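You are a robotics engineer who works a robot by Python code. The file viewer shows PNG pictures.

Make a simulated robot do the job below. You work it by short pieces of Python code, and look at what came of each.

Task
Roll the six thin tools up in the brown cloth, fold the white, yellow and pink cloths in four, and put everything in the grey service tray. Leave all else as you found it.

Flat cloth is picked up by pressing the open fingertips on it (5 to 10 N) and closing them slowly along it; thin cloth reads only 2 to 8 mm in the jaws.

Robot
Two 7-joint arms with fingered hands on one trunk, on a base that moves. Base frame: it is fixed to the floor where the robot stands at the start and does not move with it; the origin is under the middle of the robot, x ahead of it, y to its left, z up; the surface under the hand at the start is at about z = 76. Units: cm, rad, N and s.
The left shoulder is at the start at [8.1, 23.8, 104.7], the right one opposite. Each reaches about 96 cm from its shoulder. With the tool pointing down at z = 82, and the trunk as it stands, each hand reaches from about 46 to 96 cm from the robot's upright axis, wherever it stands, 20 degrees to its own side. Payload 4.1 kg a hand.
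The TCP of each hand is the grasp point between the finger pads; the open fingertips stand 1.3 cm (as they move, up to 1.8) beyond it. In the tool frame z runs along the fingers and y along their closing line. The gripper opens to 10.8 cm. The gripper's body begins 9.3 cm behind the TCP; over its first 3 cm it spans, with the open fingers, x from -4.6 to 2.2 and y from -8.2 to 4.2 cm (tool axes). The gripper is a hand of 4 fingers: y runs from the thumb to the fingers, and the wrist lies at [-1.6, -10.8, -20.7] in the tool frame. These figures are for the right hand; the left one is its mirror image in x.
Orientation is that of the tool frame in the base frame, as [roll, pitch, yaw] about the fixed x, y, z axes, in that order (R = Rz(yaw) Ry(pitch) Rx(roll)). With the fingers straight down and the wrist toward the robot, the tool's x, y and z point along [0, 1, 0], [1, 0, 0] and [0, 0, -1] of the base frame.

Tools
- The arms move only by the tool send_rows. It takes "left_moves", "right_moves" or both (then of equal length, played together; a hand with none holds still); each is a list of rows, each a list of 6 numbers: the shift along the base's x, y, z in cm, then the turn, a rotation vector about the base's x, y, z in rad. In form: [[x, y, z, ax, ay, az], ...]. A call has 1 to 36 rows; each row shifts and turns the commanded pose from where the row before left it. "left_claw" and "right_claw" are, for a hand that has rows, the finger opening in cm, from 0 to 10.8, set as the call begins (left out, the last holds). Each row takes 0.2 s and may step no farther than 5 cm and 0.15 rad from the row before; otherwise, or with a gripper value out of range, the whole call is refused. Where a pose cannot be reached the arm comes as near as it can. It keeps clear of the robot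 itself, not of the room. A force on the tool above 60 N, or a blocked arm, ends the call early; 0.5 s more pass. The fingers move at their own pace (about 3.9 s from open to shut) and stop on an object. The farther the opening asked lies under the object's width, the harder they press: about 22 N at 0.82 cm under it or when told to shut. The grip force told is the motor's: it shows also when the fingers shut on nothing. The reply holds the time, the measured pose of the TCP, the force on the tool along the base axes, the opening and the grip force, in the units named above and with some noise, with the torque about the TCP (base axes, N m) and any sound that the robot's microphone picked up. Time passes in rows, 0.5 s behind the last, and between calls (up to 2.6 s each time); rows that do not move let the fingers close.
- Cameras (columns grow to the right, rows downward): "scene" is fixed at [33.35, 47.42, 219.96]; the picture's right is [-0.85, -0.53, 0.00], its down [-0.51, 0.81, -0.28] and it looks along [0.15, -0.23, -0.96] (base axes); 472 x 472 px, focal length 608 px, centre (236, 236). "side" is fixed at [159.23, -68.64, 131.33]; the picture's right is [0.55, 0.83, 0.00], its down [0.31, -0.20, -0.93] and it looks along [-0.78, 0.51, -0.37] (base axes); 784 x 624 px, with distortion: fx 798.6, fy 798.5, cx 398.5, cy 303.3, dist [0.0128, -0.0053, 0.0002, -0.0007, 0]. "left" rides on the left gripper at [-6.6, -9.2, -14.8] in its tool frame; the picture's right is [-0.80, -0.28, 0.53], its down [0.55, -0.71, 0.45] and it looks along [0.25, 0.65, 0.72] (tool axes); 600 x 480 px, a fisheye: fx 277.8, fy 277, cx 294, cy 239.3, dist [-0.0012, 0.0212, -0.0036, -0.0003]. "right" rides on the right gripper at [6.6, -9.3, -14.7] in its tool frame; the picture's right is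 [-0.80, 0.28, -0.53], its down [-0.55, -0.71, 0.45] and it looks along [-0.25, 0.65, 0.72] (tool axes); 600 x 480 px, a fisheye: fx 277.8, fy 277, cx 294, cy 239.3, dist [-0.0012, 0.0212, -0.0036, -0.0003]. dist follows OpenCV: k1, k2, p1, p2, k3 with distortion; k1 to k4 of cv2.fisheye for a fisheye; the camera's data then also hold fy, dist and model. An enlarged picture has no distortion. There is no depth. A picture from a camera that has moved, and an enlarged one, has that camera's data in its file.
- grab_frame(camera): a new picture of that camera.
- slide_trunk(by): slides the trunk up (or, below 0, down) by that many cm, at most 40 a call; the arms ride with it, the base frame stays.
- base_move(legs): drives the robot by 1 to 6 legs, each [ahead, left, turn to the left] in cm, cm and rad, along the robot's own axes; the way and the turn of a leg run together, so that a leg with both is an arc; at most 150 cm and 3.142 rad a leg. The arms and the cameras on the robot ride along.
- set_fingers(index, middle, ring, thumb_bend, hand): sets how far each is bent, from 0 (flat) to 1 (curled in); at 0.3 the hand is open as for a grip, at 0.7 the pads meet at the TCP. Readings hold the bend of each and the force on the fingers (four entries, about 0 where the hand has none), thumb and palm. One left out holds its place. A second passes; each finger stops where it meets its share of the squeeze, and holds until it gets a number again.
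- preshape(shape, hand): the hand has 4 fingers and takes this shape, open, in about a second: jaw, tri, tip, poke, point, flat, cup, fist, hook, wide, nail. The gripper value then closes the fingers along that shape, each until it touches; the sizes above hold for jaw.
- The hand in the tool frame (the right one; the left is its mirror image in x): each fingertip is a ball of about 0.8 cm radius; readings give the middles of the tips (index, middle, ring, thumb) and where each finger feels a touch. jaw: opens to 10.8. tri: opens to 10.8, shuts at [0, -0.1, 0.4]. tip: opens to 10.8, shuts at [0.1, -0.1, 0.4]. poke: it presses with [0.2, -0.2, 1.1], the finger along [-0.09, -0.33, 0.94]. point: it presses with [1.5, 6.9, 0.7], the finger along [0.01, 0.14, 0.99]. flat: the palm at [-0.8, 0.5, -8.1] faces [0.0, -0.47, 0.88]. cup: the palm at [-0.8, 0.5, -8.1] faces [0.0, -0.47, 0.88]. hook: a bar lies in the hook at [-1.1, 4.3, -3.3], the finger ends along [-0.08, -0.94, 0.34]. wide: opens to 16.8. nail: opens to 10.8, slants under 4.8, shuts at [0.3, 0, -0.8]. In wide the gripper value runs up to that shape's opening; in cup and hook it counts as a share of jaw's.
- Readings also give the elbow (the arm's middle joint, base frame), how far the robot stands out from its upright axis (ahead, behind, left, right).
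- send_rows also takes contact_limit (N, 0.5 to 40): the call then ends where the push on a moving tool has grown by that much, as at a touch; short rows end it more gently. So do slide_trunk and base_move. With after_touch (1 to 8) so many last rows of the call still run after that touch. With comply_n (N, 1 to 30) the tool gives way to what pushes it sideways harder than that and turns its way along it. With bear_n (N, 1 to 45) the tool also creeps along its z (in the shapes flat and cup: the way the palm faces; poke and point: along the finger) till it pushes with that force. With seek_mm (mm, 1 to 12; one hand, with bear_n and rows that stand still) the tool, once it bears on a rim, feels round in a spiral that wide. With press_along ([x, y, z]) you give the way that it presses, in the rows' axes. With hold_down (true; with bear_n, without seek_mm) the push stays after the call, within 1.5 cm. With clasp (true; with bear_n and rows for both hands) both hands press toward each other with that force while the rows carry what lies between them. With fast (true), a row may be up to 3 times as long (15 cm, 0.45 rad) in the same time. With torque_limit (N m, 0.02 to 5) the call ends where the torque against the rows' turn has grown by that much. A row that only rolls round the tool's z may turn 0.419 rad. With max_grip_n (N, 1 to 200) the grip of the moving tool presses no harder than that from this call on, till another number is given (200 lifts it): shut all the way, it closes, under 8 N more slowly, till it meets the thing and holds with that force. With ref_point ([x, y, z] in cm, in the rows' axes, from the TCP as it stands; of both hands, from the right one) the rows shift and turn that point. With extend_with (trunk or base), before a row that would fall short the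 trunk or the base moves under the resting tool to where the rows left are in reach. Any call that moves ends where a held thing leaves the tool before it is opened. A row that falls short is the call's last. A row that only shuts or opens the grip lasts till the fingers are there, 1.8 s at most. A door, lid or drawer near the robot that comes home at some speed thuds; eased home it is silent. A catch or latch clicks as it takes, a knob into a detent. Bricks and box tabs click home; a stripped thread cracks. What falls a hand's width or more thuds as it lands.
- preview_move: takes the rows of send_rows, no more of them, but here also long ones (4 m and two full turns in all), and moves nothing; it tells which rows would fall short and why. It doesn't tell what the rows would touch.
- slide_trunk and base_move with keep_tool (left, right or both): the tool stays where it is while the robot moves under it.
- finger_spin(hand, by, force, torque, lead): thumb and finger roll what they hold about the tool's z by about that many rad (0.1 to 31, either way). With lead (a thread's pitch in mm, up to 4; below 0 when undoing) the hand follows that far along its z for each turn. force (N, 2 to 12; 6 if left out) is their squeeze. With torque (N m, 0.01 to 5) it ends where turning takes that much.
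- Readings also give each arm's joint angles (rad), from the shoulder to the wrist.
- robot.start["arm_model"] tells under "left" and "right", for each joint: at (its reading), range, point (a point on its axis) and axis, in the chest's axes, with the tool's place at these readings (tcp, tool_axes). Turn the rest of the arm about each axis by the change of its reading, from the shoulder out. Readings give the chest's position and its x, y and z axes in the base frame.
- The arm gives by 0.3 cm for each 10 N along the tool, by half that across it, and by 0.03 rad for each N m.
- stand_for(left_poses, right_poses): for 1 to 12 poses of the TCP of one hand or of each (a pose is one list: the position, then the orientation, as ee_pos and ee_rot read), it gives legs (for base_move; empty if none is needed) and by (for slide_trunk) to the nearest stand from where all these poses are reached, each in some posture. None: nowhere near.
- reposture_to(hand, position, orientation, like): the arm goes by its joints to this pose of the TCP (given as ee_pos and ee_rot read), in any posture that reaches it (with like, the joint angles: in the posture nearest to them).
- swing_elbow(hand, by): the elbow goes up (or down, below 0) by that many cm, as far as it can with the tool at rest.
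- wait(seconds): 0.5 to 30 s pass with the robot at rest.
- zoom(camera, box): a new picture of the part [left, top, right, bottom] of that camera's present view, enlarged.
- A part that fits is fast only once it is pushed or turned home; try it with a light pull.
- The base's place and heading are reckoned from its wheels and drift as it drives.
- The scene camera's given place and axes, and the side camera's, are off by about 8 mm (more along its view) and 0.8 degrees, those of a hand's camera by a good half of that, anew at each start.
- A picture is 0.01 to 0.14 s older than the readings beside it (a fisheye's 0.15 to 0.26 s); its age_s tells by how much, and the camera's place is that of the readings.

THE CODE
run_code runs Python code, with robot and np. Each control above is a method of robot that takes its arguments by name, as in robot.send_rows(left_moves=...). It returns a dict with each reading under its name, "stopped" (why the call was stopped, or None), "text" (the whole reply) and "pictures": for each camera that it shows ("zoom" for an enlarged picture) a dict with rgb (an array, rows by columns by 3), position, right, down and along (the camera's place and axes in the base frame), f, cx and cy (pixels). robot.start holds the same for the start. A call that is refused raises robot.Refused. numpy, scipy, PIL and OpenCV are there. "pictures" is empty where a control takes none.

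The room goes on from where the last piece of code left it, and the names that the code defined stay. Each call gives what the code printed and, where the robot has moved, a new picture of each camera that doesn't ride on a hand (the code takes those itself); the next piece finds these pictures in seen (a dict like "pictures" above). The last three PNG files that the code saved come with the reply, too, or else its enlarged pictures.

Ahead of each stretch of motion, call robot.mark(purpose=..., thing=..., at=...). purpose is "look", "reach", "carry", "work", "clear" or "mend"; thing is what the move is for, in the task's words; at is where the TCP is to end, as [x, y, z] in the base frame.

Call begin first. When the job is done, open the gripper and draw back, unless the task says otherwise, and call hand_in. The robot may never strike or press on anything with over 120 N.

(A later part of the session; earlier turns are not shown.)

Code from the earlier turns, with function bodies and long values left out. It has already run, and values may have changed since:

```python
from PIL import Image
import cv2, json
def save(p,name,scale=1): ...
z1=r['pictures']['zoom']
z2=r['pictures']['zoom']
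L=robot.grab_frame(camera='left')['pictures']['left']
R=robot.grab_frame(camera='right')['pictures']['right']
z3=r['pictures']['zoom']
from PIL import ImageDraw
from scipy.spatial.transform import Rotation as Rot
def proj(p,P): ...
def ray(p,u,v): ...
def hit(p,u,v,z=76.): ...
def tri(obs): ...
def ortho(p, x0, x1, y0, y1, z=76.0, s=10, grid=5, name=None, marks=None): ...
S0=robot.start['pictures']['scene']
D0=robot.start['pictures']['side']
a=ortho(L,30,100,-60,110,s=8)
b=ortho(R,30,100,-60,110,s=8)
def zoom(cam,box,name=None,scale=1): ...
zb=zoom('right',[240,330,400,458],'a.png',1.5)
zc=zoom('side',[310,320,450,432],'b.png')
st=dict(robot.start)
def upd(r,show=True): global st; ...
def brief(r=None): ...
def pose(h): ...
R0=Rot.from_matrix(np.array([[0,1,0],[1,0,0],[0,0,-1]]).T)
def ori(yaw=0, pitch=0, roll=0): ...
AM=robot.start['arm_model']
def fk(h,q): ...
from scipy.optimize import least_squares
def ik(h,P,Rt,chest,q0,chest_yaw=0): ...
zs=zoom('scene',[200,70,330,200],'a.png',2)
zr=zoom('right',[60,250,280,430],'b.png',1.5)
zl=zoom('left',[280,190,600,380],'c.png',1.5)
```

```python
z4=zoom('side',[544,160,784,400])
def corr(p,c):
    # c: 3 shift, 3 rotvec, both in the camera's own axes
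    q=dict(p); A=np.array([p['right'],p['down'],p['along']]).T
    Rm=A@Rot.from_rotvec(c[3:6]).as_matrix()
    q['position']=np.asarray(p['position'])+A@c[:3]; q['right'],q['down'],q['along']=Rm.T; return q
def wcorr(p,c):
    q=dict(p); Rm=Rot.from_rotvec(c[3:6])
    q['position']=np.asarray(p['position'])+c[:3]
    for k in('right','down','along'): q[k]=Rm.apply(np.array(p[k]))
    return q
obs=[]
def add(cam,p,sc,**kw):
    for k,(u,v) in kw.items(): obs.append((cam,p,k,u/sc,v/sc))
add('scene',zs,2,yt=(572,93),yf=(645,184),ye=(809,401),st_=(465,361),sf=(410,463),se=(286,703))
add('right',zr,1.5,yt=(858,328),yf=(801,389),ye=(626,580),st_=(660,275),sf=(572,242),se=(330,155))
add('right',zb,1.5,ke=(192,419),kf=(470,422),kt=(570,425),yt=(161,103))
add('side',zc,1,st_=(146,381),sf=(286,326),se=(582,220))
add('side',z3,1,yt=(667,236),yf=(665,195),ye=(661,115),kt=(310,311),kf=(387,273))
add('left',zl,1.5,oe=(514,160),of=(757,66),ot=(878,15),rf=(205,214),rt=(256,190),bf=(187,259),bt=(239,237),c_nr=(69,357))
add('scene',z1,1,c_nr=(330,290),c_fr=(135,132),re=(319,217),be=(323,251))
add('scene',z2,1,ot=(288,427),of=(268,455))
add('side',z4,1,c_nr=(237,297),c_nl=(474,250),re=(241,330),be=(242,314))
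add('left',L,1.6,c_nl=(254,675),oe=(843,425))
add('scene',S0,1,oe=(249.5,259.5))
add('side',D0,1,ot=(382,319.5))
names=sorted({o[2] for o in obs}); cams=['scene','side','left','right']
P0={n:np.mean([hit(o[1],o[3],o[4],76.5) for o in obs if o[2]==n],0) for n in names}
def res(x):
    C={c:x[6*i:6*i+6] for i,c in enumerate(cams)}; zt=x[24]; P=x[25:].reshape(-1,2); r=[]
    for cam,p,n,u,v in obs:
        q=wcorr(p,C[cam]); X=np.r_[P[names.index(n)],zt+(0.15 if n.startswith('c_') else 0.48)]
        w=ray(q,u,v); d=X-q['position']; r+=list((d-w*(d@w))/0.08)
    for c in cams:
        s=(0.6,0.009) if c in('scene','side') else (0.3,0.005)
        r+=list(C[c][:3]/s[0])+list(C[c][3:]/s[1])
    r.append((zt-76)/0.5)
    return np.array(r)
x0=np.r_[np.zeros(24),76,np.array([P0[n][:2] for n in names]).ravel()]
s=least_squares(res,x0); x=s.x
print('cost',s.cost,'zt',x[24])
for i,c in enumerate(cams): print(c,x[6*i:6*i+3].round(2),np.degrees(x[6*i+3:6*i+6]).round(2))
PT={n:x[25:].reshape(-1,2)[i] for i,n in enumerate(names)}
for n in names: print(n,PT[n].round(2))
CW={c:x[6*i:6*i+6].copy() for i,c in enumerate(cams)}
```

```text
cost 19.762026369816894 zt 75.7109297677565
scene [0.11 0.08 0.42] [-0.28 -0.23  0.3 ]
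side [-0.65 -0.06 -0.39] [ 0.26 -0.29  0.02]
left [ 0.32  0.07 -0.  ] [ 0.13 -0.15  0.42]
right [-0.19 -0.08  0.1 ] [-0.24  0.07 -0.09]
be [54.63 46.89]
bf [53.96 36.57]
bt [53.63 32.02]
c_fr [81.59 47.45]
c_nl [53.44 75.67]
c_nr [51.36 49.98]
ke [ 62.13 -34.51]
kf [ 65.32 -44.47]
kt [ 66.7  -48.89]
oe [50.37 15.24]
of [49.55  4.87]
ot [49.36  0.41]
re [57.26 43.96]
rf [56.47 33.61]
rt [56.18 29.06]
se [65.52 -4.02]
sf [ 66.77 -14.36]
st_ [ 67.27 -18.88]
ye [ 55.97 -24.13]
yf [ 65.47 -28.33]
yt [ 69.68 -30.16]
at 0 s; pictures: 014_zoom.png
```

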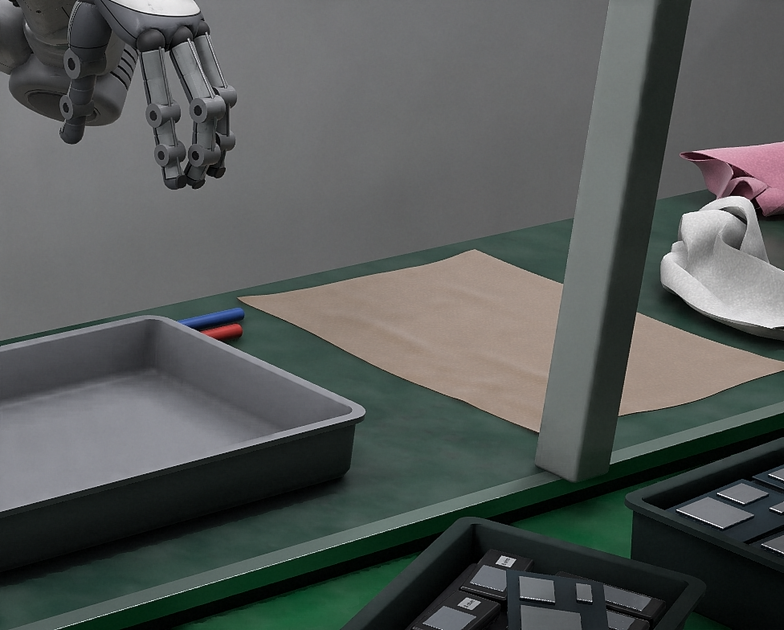

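```python
def interp_rows(p0,r0,wps,step=4.0,astep=0.12,n=None):
    # wps: list of (pos,Rot); straight pieces
    rows=[];p=np.array(p0,float);r=r0
    for i,(q,s) in enumerate(wps):
        q=np.array(q,float); s=s if s is not None else r
        dv=(s*r.inv()).as_rotvec(); k=int(max(1,np.ceil(np.linalg.norm(q-p)/step),np.ceil(np.linalg.norm(dv)/astep)))
        if n is not None: k=n[i]
        rows+=[list(np.r_[(q-p)/k,dv/k])]*k; p,r=q,s
    return rows
TOOL={}
for k,(e,t) in dict(black=('ke','kt'),yellow=('ye','yt'),silver=('se','st_'),orange=('oe','ot'),red=('re','rt'),blue=('be','bt')).items():
    d=PT[t]-PT[e]; d/=np.linalg.norm(d); TOOL[k]=(PT[e]+6.2*d,np.degrees(np.arctan2(d[0],-d[1]))); print(k,TOOL[k])
for dz in(0,10,20):
  print('trunk',dz)
  for h,k,by in[('right','black',0),('right','yellow',0),('left','silver',0),('left','orange',0),('right','yellow',36),('right','silver',36),('right','orange',36),('left','red',36),('left','blue',36),('right','cloth',36),('left','cloth',36)]:
    P,yw=TOOL[k] if k!='cloth' else (np.array([60,63]),-4.7)
    q,e,mg,el=ik(h,np.r_[P,76.5],ori(yw),np.array([0.4+0.065*by,by,104.3+dz]),np.array(st[h+'_joint angles']))
    print(' ',h,k,by,q.round(2),round(e,2),round(mg,2),el.round(0))
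for h,k in[('right','black'),('left','silver'),('left','orange')]:
    p,r=pose(h); P,yw=TOOL[k]
    rows=interp_rows(p,r,[(np.r_[P,88],ori(yw)),(np.r_[P,76.5],None)])
    print(h,k,robot.preview_move(**{h+'_moves':rows})['text'])
```

```text
black (array([ 64.00724652, -40.41850374]), np.float64(17.603204515957632))
yellow (array([ 61.64639061, -26.62570334]), np.float64(66.27871188047017))
silver (array([ 66.24745347, -10.17480818]), np.float64(6.723283494785334))
orange (array([49.94877639,  9.05363636]), np.float64(-3.9198516926484266))
red (array([56.81144823, 37.77992775]), np.float64(-4.114812339819906))
blue (array([54.21108159, 40.69913209]), np.float64(-3.852055596883961))
trunk 0
  right black 0 [ 1.14  1.46 -1.42  1.59 -1.57  0.58 -3.  ] 1.14 0.0 [ 26. -58. 109.]
  right yellow 0 [ 2.01  0.93 -2.57  1.61 -2.82 -0.48 -1.71] 0.0 0.0 [ 39. -40. 124.]
  left silver 0 [ 1.55  0.35 -1.64  1.64  0.89 -1.36  1.9 ] 0.0 0.65 [ 48.  23. 105.]
  left orange 0 [ 1.32  0.92 -1.67  2.47  0.54 -1.48  1.92] 0.0 0.04 [ 41.  45. 104.]
  right yellow 36 [ 1.53  1.15 -2.57  0.64 -2.86 -1.37 -1.97] 0.1 0.0 [ 38. -15. 111.]
  right silver 36 [ 0.98  1.49 -1.23  1.51 -1.57  0.63 -2.98] 0.0 0.03 [ 26. -23. 107.]
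  right orange 36 [ 0.96  1.41 -1.06  2.35 -2.3   1.26 -1.77] 0.0 0.16 [ 28. -22. 106.]
  left red 36 [ 1.42  0.73 -1.66  2.26  0.66 -1.44  1.93] 0.0 0.25 [ 47.  73. 105.]
  left blue 36 [ 1.39  0.8  -1.67  2.37  0.61 -1.48  1.95] 0.0 0.14 [ 46.  76. 104.]
  right cloth 36 [ 1.83 -0.09 -1.66  0.99 -1.88  1.24 -1.48] 0.0 0.31 [ 45.  32. 110.]
  left cloth 36 [ 0.85  1.29 -1.14  2.29  0.64 -1.15  1.3 ] 0.0 0.22 [ 29.  93. 100.]
trunk 10
  right black 0 [ 1.13  1.34 -1.64  1.48 -1.57  0.34 -3.  ] 0.91 0.0 [ 29. -56. 116.]
  right yellow 0 [ 1.78  0.84 -2.52  1.47 -2.64 -0.45 -1.95] 0.0 0.04 [ 43. -39. 126.]
  left silver 0 [ 1.29  0.26 -1.57  1.49  0.64 -1.36  1.82] 0.0 0.64 [ 46.  22. 104.]
  left orange 0 [ 0.92  0.81 -1.53  2.3   0.27 -1.51  1.72] 0.0 0.22 [ 37.  45. 100.]
  right yellow 36 [ 1.23  1.01 -2.43  0.37 -2.8  -1.4  -2.02] 0.0 0.06 [ 39. -14. 111.]
  right silver 36 [ 0.97  1.38 -1.44  1.4  -1.59  0.41 -2.96] 0.0 0.04 [ 28. -22. 114.]
  right orange 36 [ 0.68  1.26 -1.    2.26 -2.57  1.23 -1.8 ] 0.0 0.26 [ 27. -22. 107.]
  left red 36 [ 1.11  0.64 -1.6   2.1   0.4  -1.45  1.81] 0.0 0.41 [ 45.  74. 103.]
  left blue 36 [ 1.05  0.71 -1.6   2.21  0.34 -1.5   1.81] 0.0 0.31 [ 43.  77. 102.]
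  right cloth 36 [ 1.63 -0.19 -1.67  0.86 -2.07  1.19 -1.47] 0.0 0.21 [ 44.  33. 112.]
  left cloth 36 [ 0.65  1.15 -1.15  2.14  0.42 -1.07  1.29] 0.0 0.37 [ 28.  92. 103.]
trunk 20
  right black 0 [ 1.05  1.18 -1.75  1.31 -1.57  0.16 -3.  ] 1.19 0.0 [ 32. -54. 120.]
  right yellow 0 [ 1.53  0.76 -2.44  1.28 -2.59 -0.45 -2.06] 0.0 0.12 [ 44. -39. 127.]
  left silver 0 [ 1.03  0.13 -1.47  1.23  0.39 -1.28  1.68] 0.0 0.53 [ 41.  20. 105.]
  left orange 0 [ 0.17  0.34 -0.84  2.   -0.14 -1.43  0.88] 0.0 0.51 [16. 34. 88.]
  right yellow 36 [ 0.99  0.87 -2.23  0.12 -2.86 -1.38 -2.04] 1.98 0.0 [ 38. -11. 112.]
  right silver 36 [ 0.88  1.22 -1.52  1.23 -1.57  0.24 -3.  ] 0.29 0.0 [ 31. -20. 118.]
  right orange 36 [ 0.44  1.1  -0.94  2.09 -2.78  1.13 -1.88] 0.0 0.08 [ 24. -20. 108.]
  left red 36 [ 0.71  0.5  -1.38  1.86  0.13 -1.39  1.52] 0.0 0.61 [36. 73. 99.]
  left blue 36 [ 0.6   0.55 -1.32  1.96  0.06 -1.43  1.46] 0.0 0.56 [33. 75. 97.]
  right cloth 36 [ 1.4  -0.32 -1.67  0.6  -2.25  1.09 -1.54] 0.0 0.08 [ 40.  35. 114.]
  left cloth 36 [ 0.43  0.95 -1.03  1.92  0.25 -0.98  1.17] 0.0 0.59 [ 25.  88. 104.]
right black right hand would fall short: row 6 (row 6: joint 7 at its end (1 is at the shoulder); short by 2.1 cm and 0.035 rad; another posture of the arm reaches the last pose; with extend_with the robot looks for a place from which the rows are in reach)
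right fingertips at the last pose, as now bent (base frame): [[69.4, -37.8, 76.2], [70.1, -39.5, 76.2], [70.7, -41.3, 76.6], [58.3, -43.0, 76.4]]
left silver every row is in reach
left fingertips at the last pose, as now bent (base frame): [[72.3, -10.4, 76.2], [72.2, -8.5, 76.2], [72.0, -6.7, 76.6], [60.0, -10.2, 76.4]]
left orange left hand would fall short: row 3, 4, 5, 6, 7 (row 3: joint 4, 6 at its end (1 is at the shoulder); short by 0.9 cm and 0.0 rad; another posture of the arm reaches the last pose; with extend_with the robot looks for a place from which the rows are in reach)
left fingertips at the last pose, as now bent (base frame): [[55.9, 7.7, 76.2], [56.1, 9.6, 76.2], [56.2, 11.4, 76.6], [43.8, 10.1, 76.4]]
at 0 s; pictures: scene, side
```

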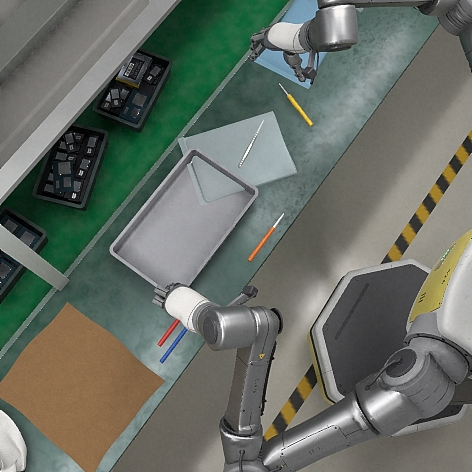

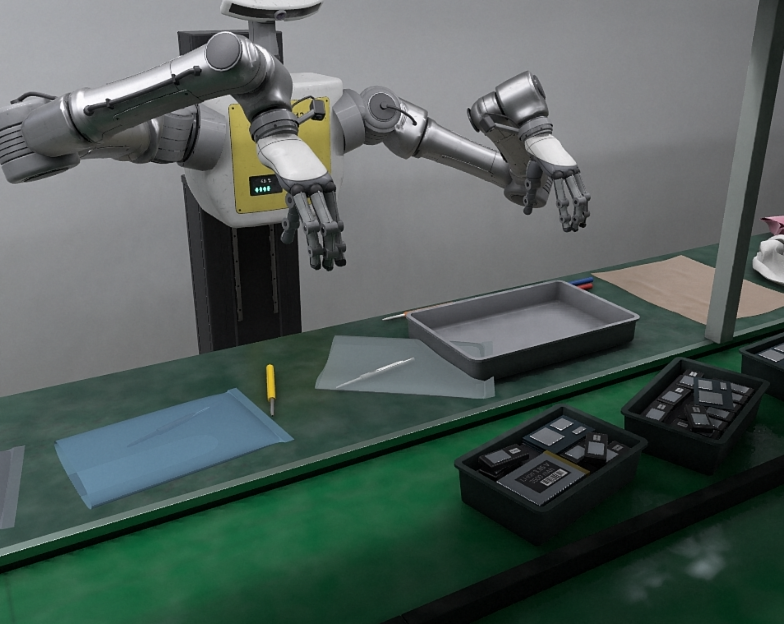

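```python
qL=np.array(st['left_joint angles'])
for h,k,by in[('right','black',0),('right','yellow',5),('left','orange',5),('right','red',58),('right','blue',58),('right','cloth',50),('left','cloth',50),('right','far',62),('left','far',62)]:
    P,yw=TOOL[k] if k in TOOL else {'cloth':(np.array([60,63]),-4.7),'far':(np.array([82,56 if h=='right' else 68]),-4.7)}[k]
    for z in(76.5,88):
        q,e,mg,el=ik(h,np.r_[P,z],ori(yw),np.array([0.4+0.065*by,by,119.3]),np.array([0.7,0.8,-1.0,1.8,0.4,-1.2,1.2]))
        print(' ',h,k,by,z,q.round(2),round(e,2),round(mg,2),el.round(0))
```

```text
right black 0 76.5 [ 0.49  1.14 -0.85  1.73  0.86 -0.7   0.48] 0.0 0.79 [ 23. -56. 105.]
  right black 0 88 [ 0.64  1.33 -0.87  1.9   1.03 -0.8   0.53] 0.0 0.61 [ 23. -59. 114.]
  right yellow 5 76.5 [ 0.56  1.01 -0.72  1.67  1.52 -0.97 -0.69] 0.0 0.85 [ 27. -48. 103.]
  right yellow 5 88 [ 0.69  1.17 -0.71  1.82  1.64 -1.04 -0.55] 0.0 0.69 [ 27. -51. 110.]
  left orange 5 76.5 [ 0.84  0.63 -1.53  2.14  0.18 -1.53  1.71] 0.0 0.38 [37. 45. 99.]
  left orange 5 88 [ 1.29  0.75 -1.7   2.37  0.5  -1.54  1.98] 0.0 0.14 [ 44.  45. 115.]
  right red 58 76.5 [ 0.58  0.94 -1.24  2.17  0.18 -1.35  1.53] 0.0 0.35 [ 31.   7. 100.]
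  right red 58 88 [ 0.97  1.13 -1.42  2.4   0.44 -1.41  1.71] 0.0 0.12 [ 36.   5. 113.]
  right blue 58 76.5 [ 0.55  0.87 -1.25  2.22  0.12 -1.45  1.54] 0.0 0.3 [31.  8. 98.]
  right blue 58 88 [ 1.03  1.07 -1.52  2.46  0.41 -1.49  1.82] 0.0 0.05 [ 38.   6. 113.]
  right cloth 50 76.5 [ 1.19  0.19 -1.66  1.63  0.52 -1.48  1.97] 0.0 0.53 [ 47.  29. 105.]
  right cloth 50 88 [ 1.55  0.29 -1.72  1.84  0.83 -1.45  2.13] 0.0 0.56 [ 51.  30. 119.]
  left cloth 50 76.5 [ 0.74  0.81 -1.33  2.04  0.25 -1.28  1.46] 0.0 0.47 [ 36.  97. 101.]
  left cloth 50 88 [ 1.09  0.97 -1.47  2.26  0.5  -1.34  1.62] 0.0 0.25 [ 41.  98. 113.]
  right far 62 76.5 [ 1.02  0.38 -1.25  1.19  0.5  -1.09  1.3 ] 0.0 0.79 [ 46.  32. 102.]
  right far 62 88 [ 1.26  0.55 -1.39  1.42  0.74 -1.18  1.41] 0.0 0.83 [ 49.  29. 112.]
  left far 62 76.5 [ 1.    0.41 -1.2   1.2   0.53 -1.    1.11] 0.0 0.81 [ 46.  93. 102.]
  left far 62 88 [ 1.22  0.57 -1.32  1.43  0.74 -1.11  1.21] 0.0 0.9 [ 49.  96. 111.]
at 0 s; pictures: none, as the robot has not moved
```

```python
from scipy.spatial.transform import Slerp
def dense_path(p0,r0,wps,rad=4.0):
    # polyline with rounded corners; returns dense positions, rotations
    P=[np.array(p0,float)];Rs=[r0]
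    for q,s in wps:
        P.append(P[-1].copy() if q is None else np.array(q,float)); Rs.append(Rs[-1] if s is None else s)
    seg=[max(np.linalg.norm(P[i+1]-P[i]),33*(Rs[i+1]*Rs[i].inv()).magnitude(),1e-3) for i in range(len(P)-1)]
    S=np.r_[0,np.cumsum(seg)]; s=np.linspace(0,S[-1],400); P=np.array(P)
    lin=lambda t:np.stack([np.interp(t,S,P[:,k]) for k in range(3)],-1)
    X=lin(s)
    for i in range(1,len(P)-1):
        d=min(rad,0.45*seg[i-1],0.45*seg[i])
        if d<=1e-3: continue
        m=(s>S[i]-d)&(s<S[i]+d); t=((s[m]-S[i]+d)/(2*d))[:,None]
        X[m]=(1-t)**2*lin(S[i]-d)+2*t*(1-t)*P[i]+t**2*lin(S[i]+d)
    return s,X,Slerp(S,Rot.concatenate(Rs))
def timing(n,ease):
    w=np.ones(n)
    if ease and n>=4:
        w[0]=0.55; w[-1]=0.4
        if n>=7: w[-2]=0.75
    return np.r_[0,np.cumsum(w)]/w.sum()
def rows_for(dp,n,ease=True):
    s,X,sl=dp; t=np.minimum(timing(n,ease)*s[-1],s[-1])
    Q=np.stack([np.interp(t,s,X[:,k]) for k in range(3)],-1); Rr=sl(t)
    return [[float(v) for v in np.r_[Q[i+1]-Q[i],(Rr[i+1]*Rr[i].inv()).as_rotvec()]] for i in range(n)]
def plan(left=None,right=None,step=4.6,rad=4.0,ease=True,nmin=1,still=0,start=None):
    dps={h:dense_path(*((start or {}).get(h) or pose(h)),w,rad) for h,w in(('left',left),('right',right)) if w is not None}
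    n=nmin
    while True:
        rs={h:rows_for(d,n,ease) for h,d in dps.items()}
        A=np.array(sum(rs.values(),[]))
        if np.linalg.norm(A[:,:3],axis=1).max()<=step and np.linalg.norm(A[:,3:],axis=1).max()<=min(0.146,max(0.06,step*0.04)): break
        n+=1
    return {h+'_moves':r+[[0]*6]*still for h,r in rs.items()}
def go(left=None,right=None,step=4.6,rad=4.0,ease=True,nmin=1,still=0,lc=None,rc=None,check=True,show=True,**kw):
    a=plan(left,right,step,rad,ease,nmin,still); n=len(next(iter(a.values())))
    if check and n<=36:
        t=robot.preview_move(**a)['text']
        if 'fall short' in t: print('PREVIEW:',t); raise RuntimeError('out of reach')
    for i in range(0,n,36):
        b={k:v[i:i+36] for k,v in a.items()}
        if lc is not None: b['left_claw']=lc
        if rc is not None: b['right_claw']=rc
        r=upd(robot.send_rows(**b,**kw),show)
        if r['stopped']: break
    return r
def prev(left=None,right=None,**k):
    print(robot.preview_move(**plan(left,right,**k))['text'])
def mark(p,t,at): robot.mark(purpose=p,thing=t,at=[float(v) for v in at])
def eul(r): return [float(v) for v in r.as_euler('xyz')]
P,yw=TOOL['black']
mark('reach','black thin tool',np.r_[P,76.5])
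upd(robot.slide_trunk(by=15))
r=upd(robot.reposture_to(hand='right',position=[float(P[0]),float(P[1]),87.0],orientation=eul(ori(yw)),like=[0.64,1.33,-0.87,1.9,1.03,-0.8,0.53]))
print(r['text'])
```

```text
t=2.4 stopped=None
 L p=[53.73, 33.76, 106.04] r=[-3.14, 0.0, 1.573] F=[0.2, 0.4, -0.3] gap=10.77 g=0.1 elb=[25.1, 54.9, 104.79]
 R p=[66.58, -21.78, 113.21] r=[-3.136, 0.002, 1.569] F=[-0.2, 0.6, 0.3] gap=10.79 g=0.0 elb=[36.8, -49.7, 125.7]
t=6.7 stopped=None
 L p=[53.7, 33.69, 106.12] r=[-3.14, 0.0, 1.573] F=[0.3, 0.1, 0.3] gap=10.77 g=0.1 elb=[25.1, 54.9, 104.79]
 R p=[64.15, -40.46, 86.91] r=[-3.138, -0.005, 1.881] F=[0.9, 0.5, -0.4] gap=10.79 g=0.1 elb=[22.8, -58.7, 112.6]
t: 6.7
left_ee_pos: [53.7, 33.69, 106.12]
left_ee_rot: [-3.14, 0.0, 1.573]
left_wrist_force: [0.3, 0.1, 0.3]
left_torque: [0.0, 0.09, -0.15]
left_finger_gap: 10.77
left_grasp_force: 0.1
left_shape: jaw
left_bend: [0.3, 0.3, 0.3, 0.3]
left_finger forces: [0.0, 0.0, 0.0, 0.0, 0.0, 0.1]
left_fingertips: [[-0.84, 6.06, 0.37], [0.98, 6.2, 0.44], [2.86, 6.16, 0.0], [0.66, -6.19, 0.25]]
left_joint angles: [0.522, 1.031, -0.101, 2.419, 0.976, -1.845, 0.902]
left_elbow: [25.1, 54.9, 104.79]
right_ee_pos: [64.15, -40.46, 86.91]
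right_ee_rot: [-3.138, -0.005, 1.881]
right_wrist_force: [0.9, 0.5, -0.4]
right_torque: [-0.05, 0.17, 0.05]
right_finger_gap: 10.79
right_grasp_force: 0.1
right_shape: jaw
right_bend: [0.3, 0.3, 0.3, 0.3]
right_finger forces: [0.0, 0.0, 0.0, 0.0, 0.1, 0.1]
right_fingertips: [[0.97, 6.18, 0.44], [-0.99, 6.19, 0.33], [-2.88, 6.19, 0.06], [-0.74, -6.04, 0.26]]
right_joint angles: [0.611, 1.311, -0.841, 1.892, 1.026, -0.799, 0.517]
right_elbow: [22.8, -58.7, 112.6]
trunk travel left (down, up): [-70.0, 24.0]
robot x, y, heading: [0.23, 0.05, 0.003]
stands out: [73.0, 29.0, 63.0, 66.0]
chest position: [0.41, -0.03, 119.35]
chest axes: [[1.0, -0.0001, -0.0034], [0.0001, 1.0, 0.0002], [0.0034, -0.0002, 1.0]]
at 7 s; pictures: scene, side
```

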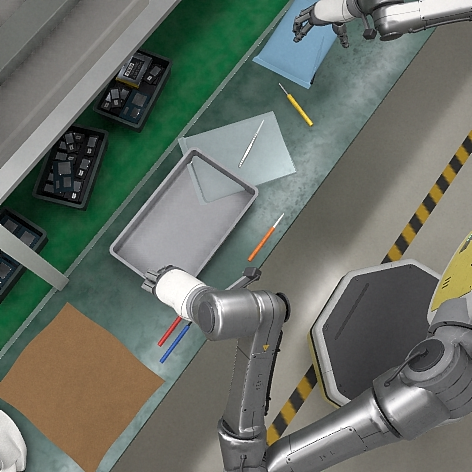

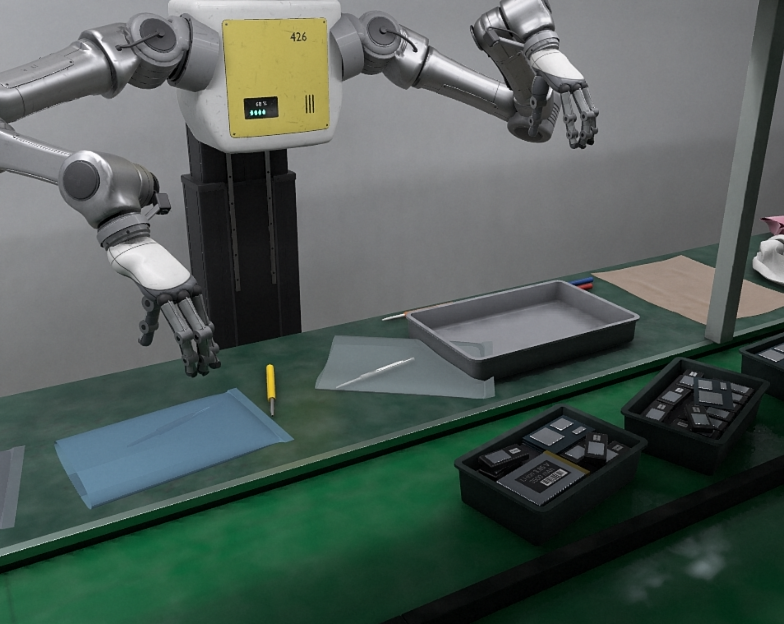

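```python
def grab(cam,name=None,scale=1):
    p=robot.grab_frame(camera=cam)['pictures'][cam]
    if name: save(p,name,scale)
    return p
L1=grab('left','c.png',1.6); R1=grab('right')
upd(robot.preshape(shape='nail',hand='right'),False)
upd(robot.preshape(shape='nail',hand='left'),False)
Pk,yk=TOOL['black']; Ps,ys=TOOL['silver']
mark('reach','silver and black thin tools',np.r_[Ps,81.5])
r=go(left=[(np.r_[Ps+[-1,6],90],ori(ys)),(np.r_[Ps,81.5],None)],right=[(np.r_[Pk,81.5],ori(yk))],lc=2.8,rc=2.8,rad=8)
print(r['left_fingertips'],r['right_fingertips'],r['left_joint angles'],r['right_joint angles'])
L2=grab('left','a.png',1.6); R2=grab('right','b.png',1.6)
```

```text
t=12.4 stopped=None
 L p=[66.19, -10.09, 81.5] r=[3.14, -0.002, 1.689] F=[-0.5, -0.1, -0.1] gap=2.9 g=0.1 elb=[40.9, 21.2, 99.3]
 R p=[63.97, -40.43, 81.56] r=[-3.14, 0.0, 1.881] F=[0.0, -0.3, -0.4] gap=2.83 g=0.0 elb=[22.7, -57.9, 109.4]
[[-0.03, 2.25, -0.68], [0.94, -0.43, -5.11], [2.72, -0.77, -5.9], [-0.01, -2.22, -0.93]] [[0.08, 2.2, -0.83], [-0.97, -0.42, -5.07], [-2.71, -0.75, -6.07], [-0.01, -2.17, -0.92]] [0.995, 0.152, -1.187, 1.447, 0.319, -1.552, 1.494] [0.548, 1.237, -0.864, 1.834, 0.918, -0.744, 0.529]
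at 12 s; pictures: scene, side, c.png, a.png, b.png
```

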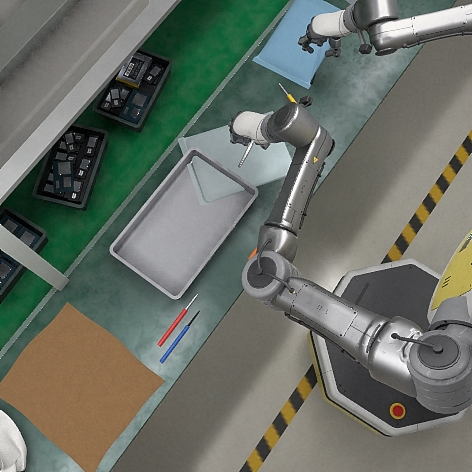

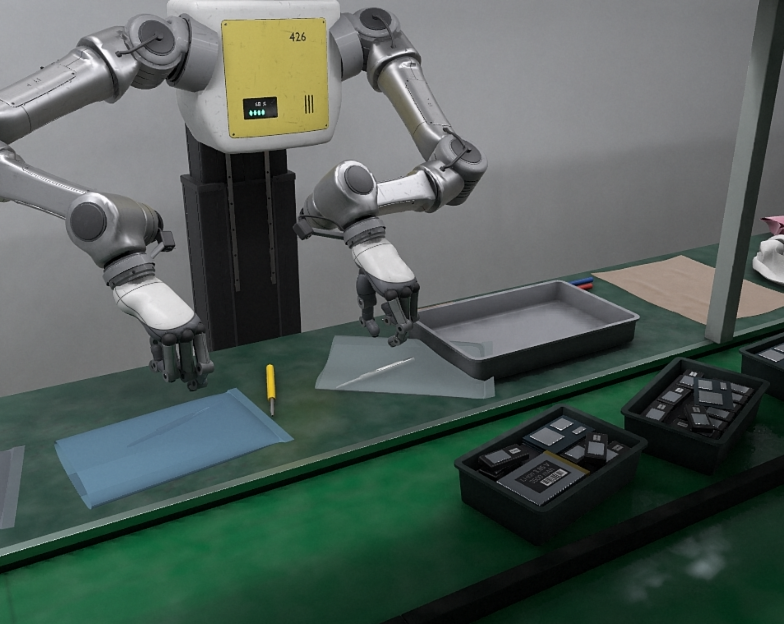

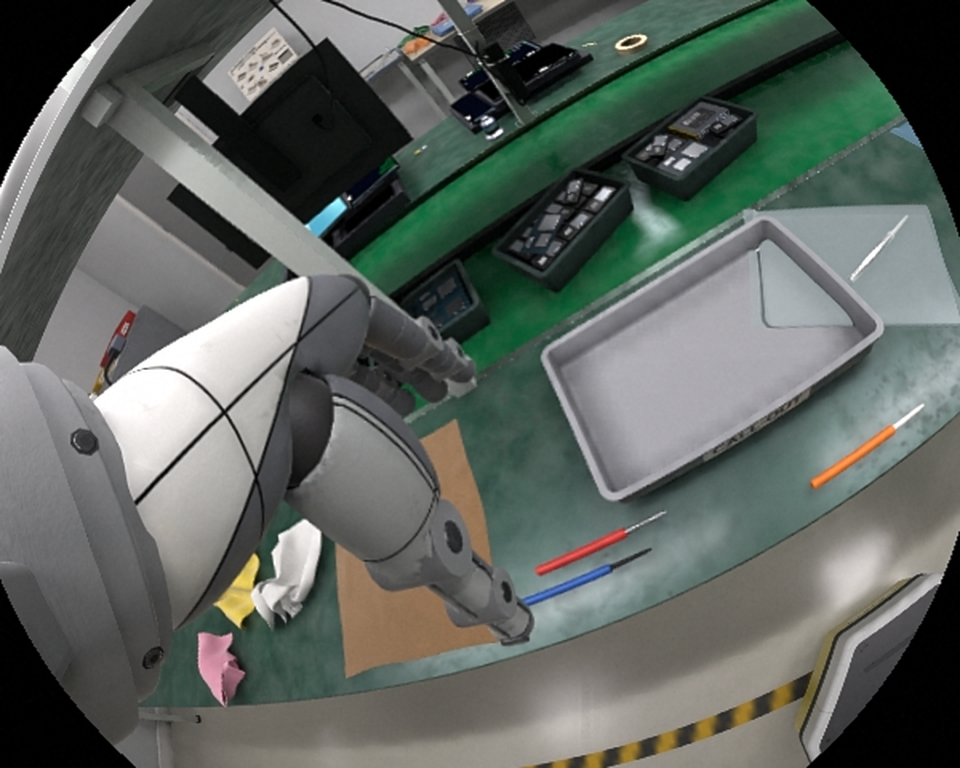

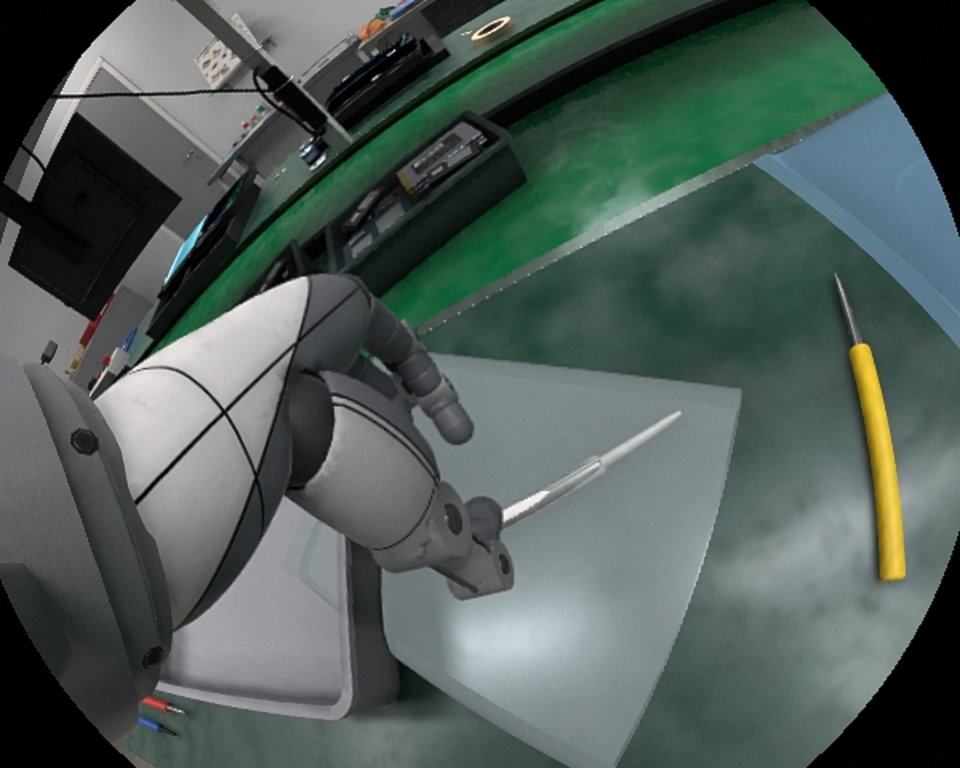

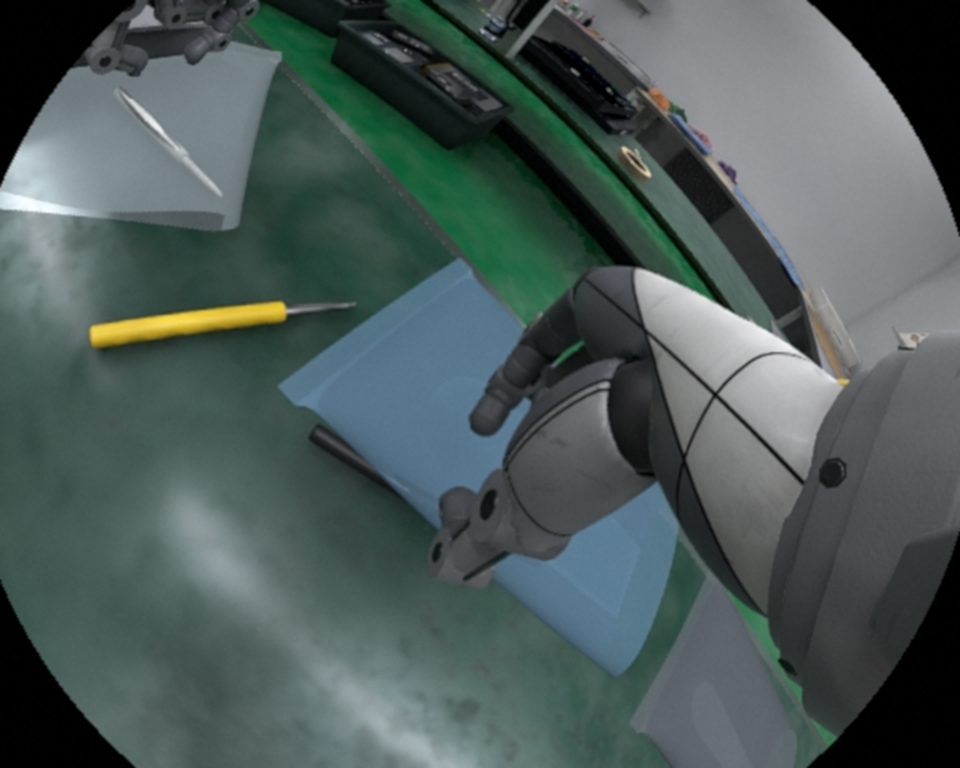

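```python
zl2=zoom('left',[260,160,580,400],'a.png',1.5)
zr2=zoom('right',[40,160,360,400],'b.png',1.5)
zs2=zoom('scene',[130,260,230,380],'c.png',2)
for h,z,c in(('left',zl2,CW['left']),('right',zr2,CW['right'])):
    p,r=pose(h); tips=p+r.apply(np.array(st[h+'_fingertips']))
    print(h,(proj(z,tips)*1.5).round(0)[[0,3]])
tipsW={h:pose(h)[0]+pose(h)[1].apply(np.array(st[h+'_fingertips'])) for h in('left','right')}
```

```text
left [[145. 192.]
 [166. 263.]]
right [[789. 359.]
 [759. 464.]]
at 12 s; pictures: a.png, b.png, c.png
```

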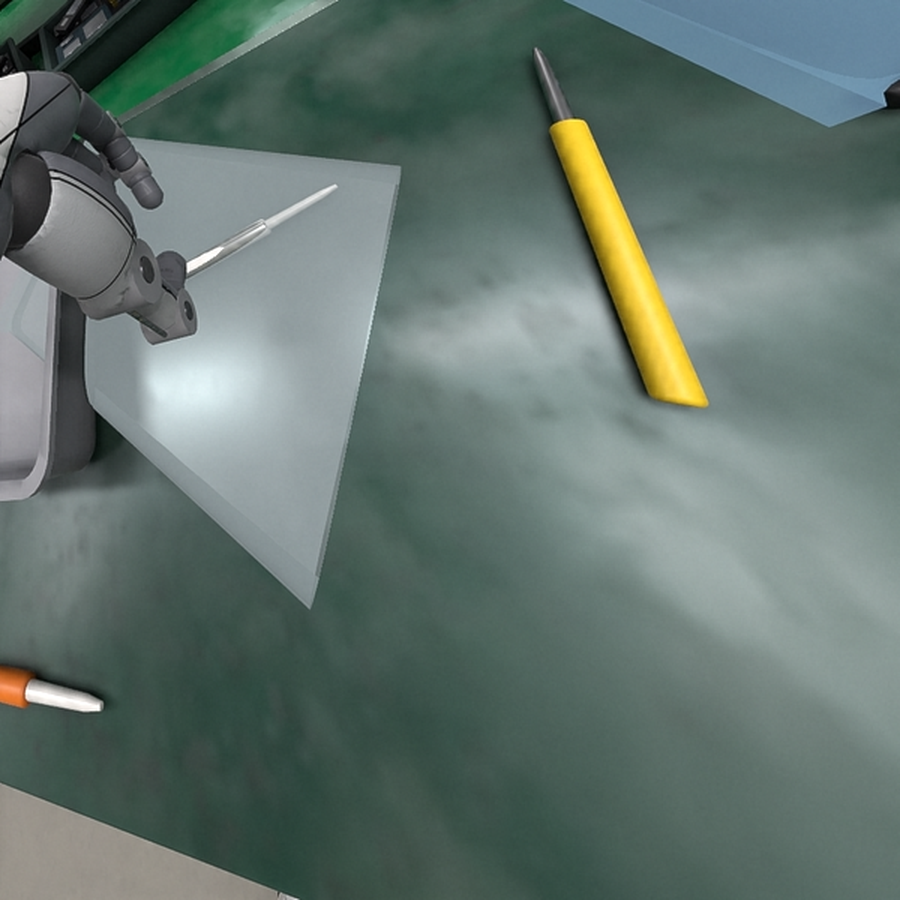

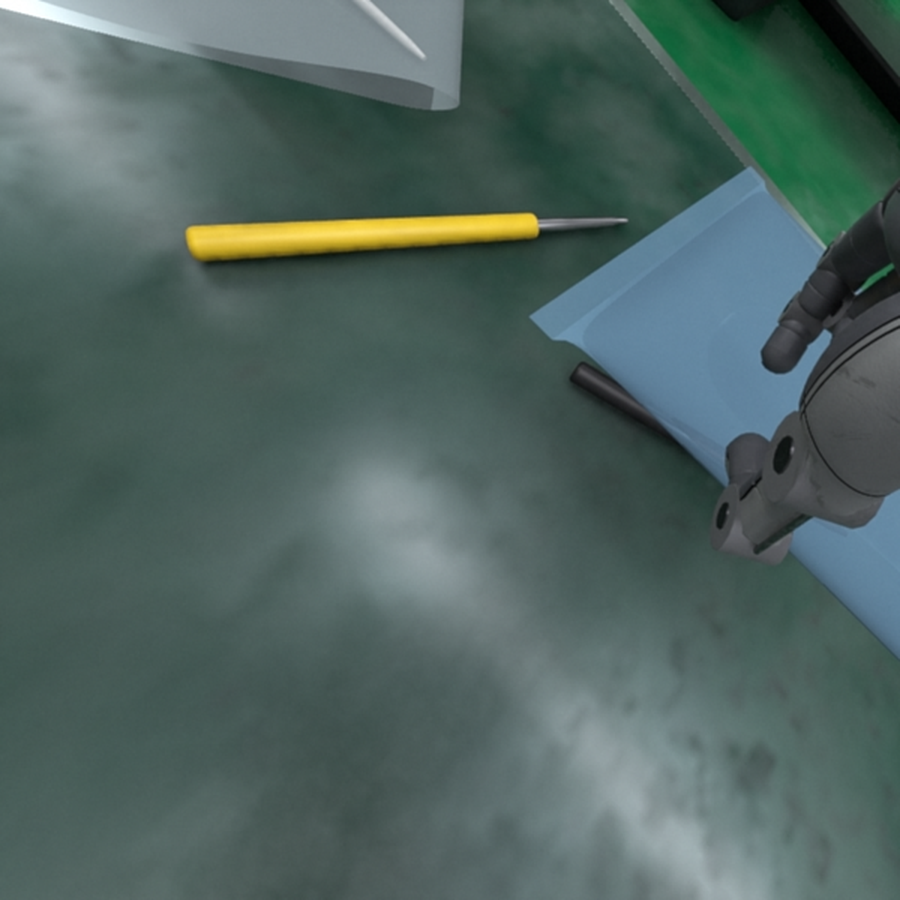

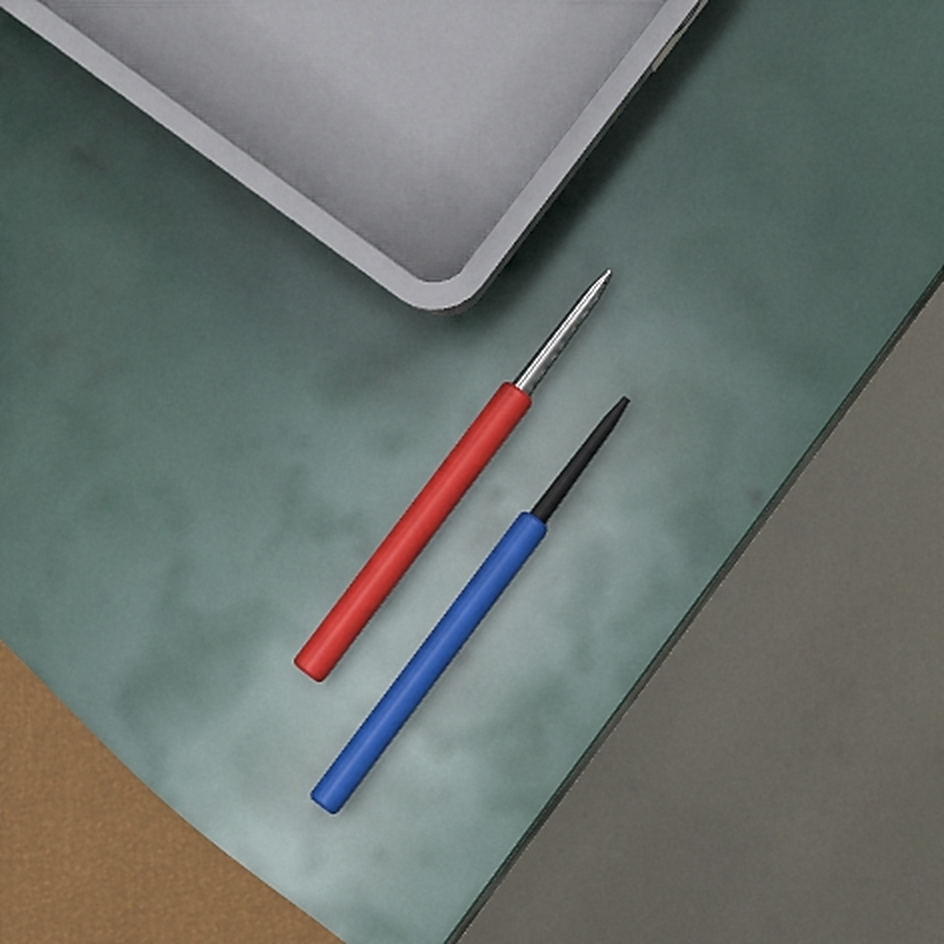

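```python
add('left',zl2,1.5,yt=(536,48),yf=(568,124),ye=(679,402),st_=(337,186),sf=(263,227),ot=(101,706),of=(30,689))
add('right',zr2,1.5,yt=(628,221),yf=(537,226),ye=(193,243),ke=(578,374),st_=(425,58))
add('scene',zs2,2,rt=(610,270),rf=(519,391),re=(308,672),bt=(627,397),bf=(535,521),be=(324,804))
add('left',L1,1.6,re=(538,571),rt=(665,513),bt=(651,549),oe=(812,486),ot=(923,406),st_=(907,216),c_nl=(348,677),c_fr=(457,420))
known=[('left',zl2,tipsW['left'][0],149/1.5,193/1.5),('left',zl2,tipsW['left'][3],169/1.5,266/1.5),('right',zr2,tipsW['right'][0],780/1.5,355/1.5),('right',zr2,tipsW['right'][3],747/1.5,454/1.5)]
print(zl2['right'],L2['right'],zl2['cx'],zl2['cy'],zl2['f'])
ZT=None
def res(x):
    C={c:x[6*i:6*i+6] for i,c in enumerate(cams)}; zt=x[24]; P=x[25:].reshape(-1,2); r=[]
    for cam,p,n,u,v in obs:
        q=corr(p,C[cam]); X=np.r_[P[names.index(n)],zt+(0.15 if n.startswith('c_') else 0.48)]
        w=ray(q,u,v); d=X-q['position']; r+=list((d-w*(d@w))/(0.15 if 'model' in p else 0.09))
    for cam,p,X,u,v in known:
        q=corr(p,C[cam]); w=ray(q,u,v); d=X-q['position']; r+=list((d-w*(d@w))/0.1)
    for c in cams:
        s=(0.6,0.009) if c in('scene','side') else (0.3,0.005)
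        r+=list(C[c][:3]/s[0])+list(C[c][3:]/s[1])
    r.append((zt-76)/0.5 if ZT is None else (zt-ZT)/0.05)
    return np.array(r)
def solve():
    global PT,CC,TOOL,x
    s=least_squares(res,x0); x=s.x
    print('cost',s.cost,'zt',x[24])
    for i,c in enumerate(cams): print(c,x[6*i:6*i+3].round(2),np.degrees(x[6*i+3:6*i+6]).round(2))
    PT={n:x[25:].reshape(-1,2)[i] for i,n in enumerate(names)}
    CC={c:x[6*i:6*i+6].copy() for i,c in enumerate(cams)}
    for k,(e,t) in dict(black=('ke','kt'),yellow=('ye','yt'),silver=('se','st_'),orange=('oe','ot'),red=('re','rt'),blue=('be','bt')).items():
        d=PT[t]-PT[e]; d/=np.linalg.norm(d); TOOL[k]=(PT[e]+6.2*d,float(np.degrees(np.arctan2(d[0],-d[1])))); print(k,TOOL[k])
    print({n:PT[n].round(2) for n in names if n.startswith('c_')})
solve()
```

```text
[-0.1855 -0.8239 -0.5356] [-0.1855 -0.8239 -0.5356] 106.9 106.9 229.9
cost 37.31926583712397 zt 76.12446553832041
scene [-0.15 -0.12  0.02] [ 0.42  0.01 -0.54]
side [ 0.05 -0.23  0.83] [-0.1  -0.19 -0.43]
left [-0.06 -0.31 -0.25] [-0.26 -0.39 -0.51]
right [ 0.18  0.12 -0.46] [-0.08  0.12 -0.48]
black (array([ 64.01922304, -40.62559218]), 17.914090168562893)
yellow (array([ 61.52526415, -26.70159664]), 66.57017145427928)
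silver (array([ 66.02194224, -10.29557328]), 6.973305825759363)
orange (array([49.74717715,  8.80656588]), -3.584768189518671)
red (array([56.45008629, 37.44802922]), -3.459779439739692)
blue (array([53.84375902, 40.34423888]), -3.2589052482256475)
{'c_fr': array([80.99, 47.11]), 'c_nl': array([52.92, 75.14]), 'c_nr': array([50.97, 49.56])}
at 12 s; pictures: none, as the robot has not moved
```

```python
Pk,yk=TOOL['black']; Ps,ys=TOOL['silver']
mark('reach','silver and black thin tools',np.r_[Ps,76.2])
r=go(left=[(np.r_[Ps,76.6],ori(ys))],right=[(np.r_[Pk,76.6],ori(yk))],step=1.0,contact_limit=6)
print(r['left_finger forces'],r['right_finger forces'])
if not r['stopped']:
    r=upd(robot.send_rows(left_moves=[[0]*6]*4,right_moves=[[0]*6]*4,bear_n=3)); print(r['text'])
def tipzoom(h,name,w=70,scale=1):
    box=[294-w,295-w,294+w,295+w]
    return zoom(h,box,name,scale)
a=tipzoom('left','a.png'); b=tipzoom('right','b.png')
```

```text
t=14.9 stopped=None
 L p=[65.97, -10.37, 76.73] r=[3.142, -0.002, 1.689] F=[0.0, 0.5, 1.4] gap=2.9 g=0.1 elb=[39.5, 20.5, 97.4]
 R p=[63.99, -40.63, 76.63] r=[-3.142, 0.0, 1.881] F=[0.1, 0.1, 0.7] gap=2.83 g=0.1 elb=[22.7, -56.8, 106.4]
[0.0, 0.0, 0.0, 0.0, 0.0, 0.0] [0.1, 0.0, 0.0, 0.0, 0.0, 0.0]
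t=16.1 stopped=None
 L p=[66.02, -10.36, 76.62] r=[-3.142, -0.002, 1.691] F=[-1.1, 1.5, 2.3] gap=2.9 g=0.0 elb=[39.5, 20.5, 97.4]
 R p=[63.99, -40.6, 76.29] r=[-3.14, 0.0, 1.881] F=[-0.2, 0.2, 0.3] gap=2.83 g=0.1 elb=[22.7, -56.7, 106.1]
t: 16.1
left_ee_pos: [66.02, -10.36, 76.62]
left_ee_rot: [-3.142, -0.002, 1.691]
left_wrist_force: [-1.1, 1.5, 2.3]
left_mean force: [-0.95, 1.45, 2.38]
left_torque: [-0.06, -0.07, -0.16]
left_finger_gap: 2.9
left_grasp_force: 0.0
left_shape: nail
left_bend: [0.68, 0.93, 0.95, 0.3]
left_finger forces: [0.0, 0.0, 0.0, 0.0, 0.0, 0.0]
left_fingertips: [[-0.09, 2.17, -0.76], [0.94, -0.43, -5.11], [2.72, -0.77, -5.9], [-0.01, -2.22, -0.93]]
left_joint angles: [0.944, 0.119, -1.229, 1.349, 0.267, -1.457, 1.511]
left_elbow: [39.5, 20.5, 97.4]
right_ee_pos: [63.99, -40.6, 76.29]
right_ee_rot: [-3.14, 0.0, 1.881]
right_wrist_force: [-0.2, 0.2, 0.3]
right_mean force: [0.04, -0.02, 0.54]
right_torque: [0.06, 0.0, 0.16]
right_finger_gap: 2.83
right_grasp_force: 0.1
right_shape: nail
right_bend: [0.68, 0.93, 0.95, 0.29]
right_finger forces: [0.0, 0.0, 0.0, 0.0, 0.0, 0.1]
right_fingertips: [[0.08, 2.2, -0.83], [-0.97, -0.42, -5.07], [-2.71, -0.75, -6.07], [-0.01, -2.17, -0.92]]
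right_joint angles: [0.503, 1.159, -0.885, 1.74, 0.852, -0.681, 0.504]
right_elbow: [22.7, -56.7, 106.1]
left joints allow a turn about the tool's z of: [2.269, -0.873]
right joints allow a turn about the tool's z of: [2.793, -3.142]
trunk travel left (down, up): [-70.0, 24.0]
robot x, y, heading: [0.23, 0.05, 0.003]
stands out: [72.0, 29.0, 30.0, 65.0]
chest position: [0.49, -0.25, 119.34]
chest axes: [[1.0, -0.0001, -0.0041], [0.0001, 1.0, 0.002], [0.0041, -0.002, 1.0]]
at 16 s; pictures: scene, side, a.png, b.png
```

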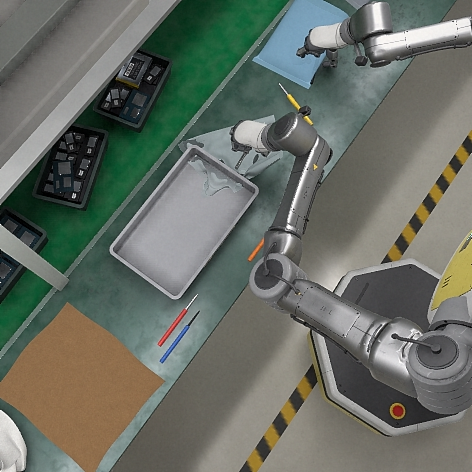

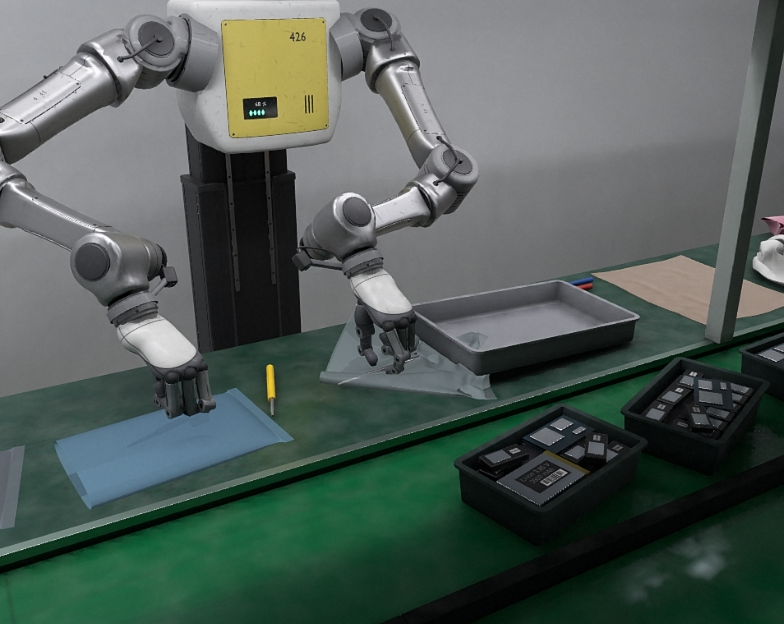

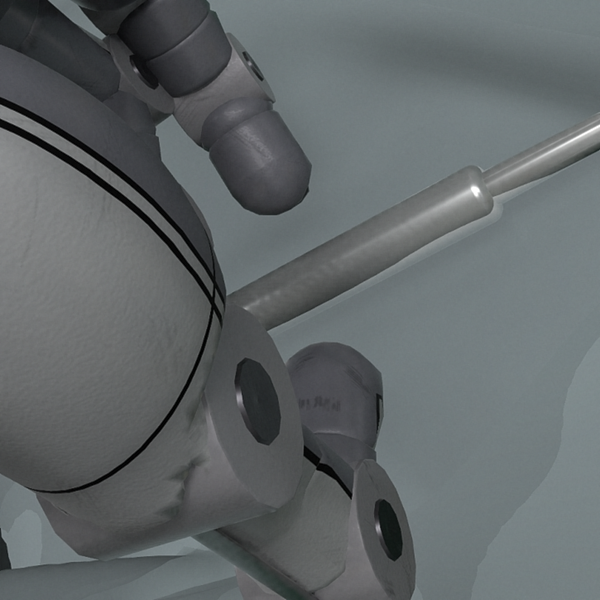

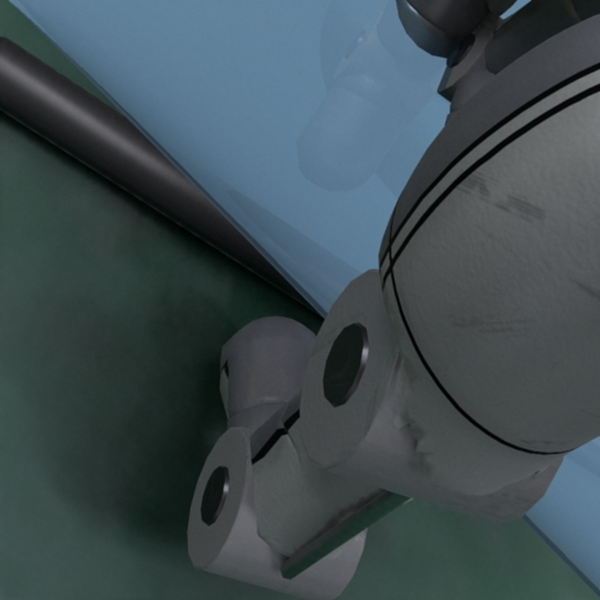

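```python
a=zoom('side',[290,280,520,430],'a.png',1.3); b=zoom('scene',[165,100,315,230],'b.png',2); c=grab('left','c.png',1.6)
```

```text
at 20 s; pictures: a.png, b.png, c.png
```

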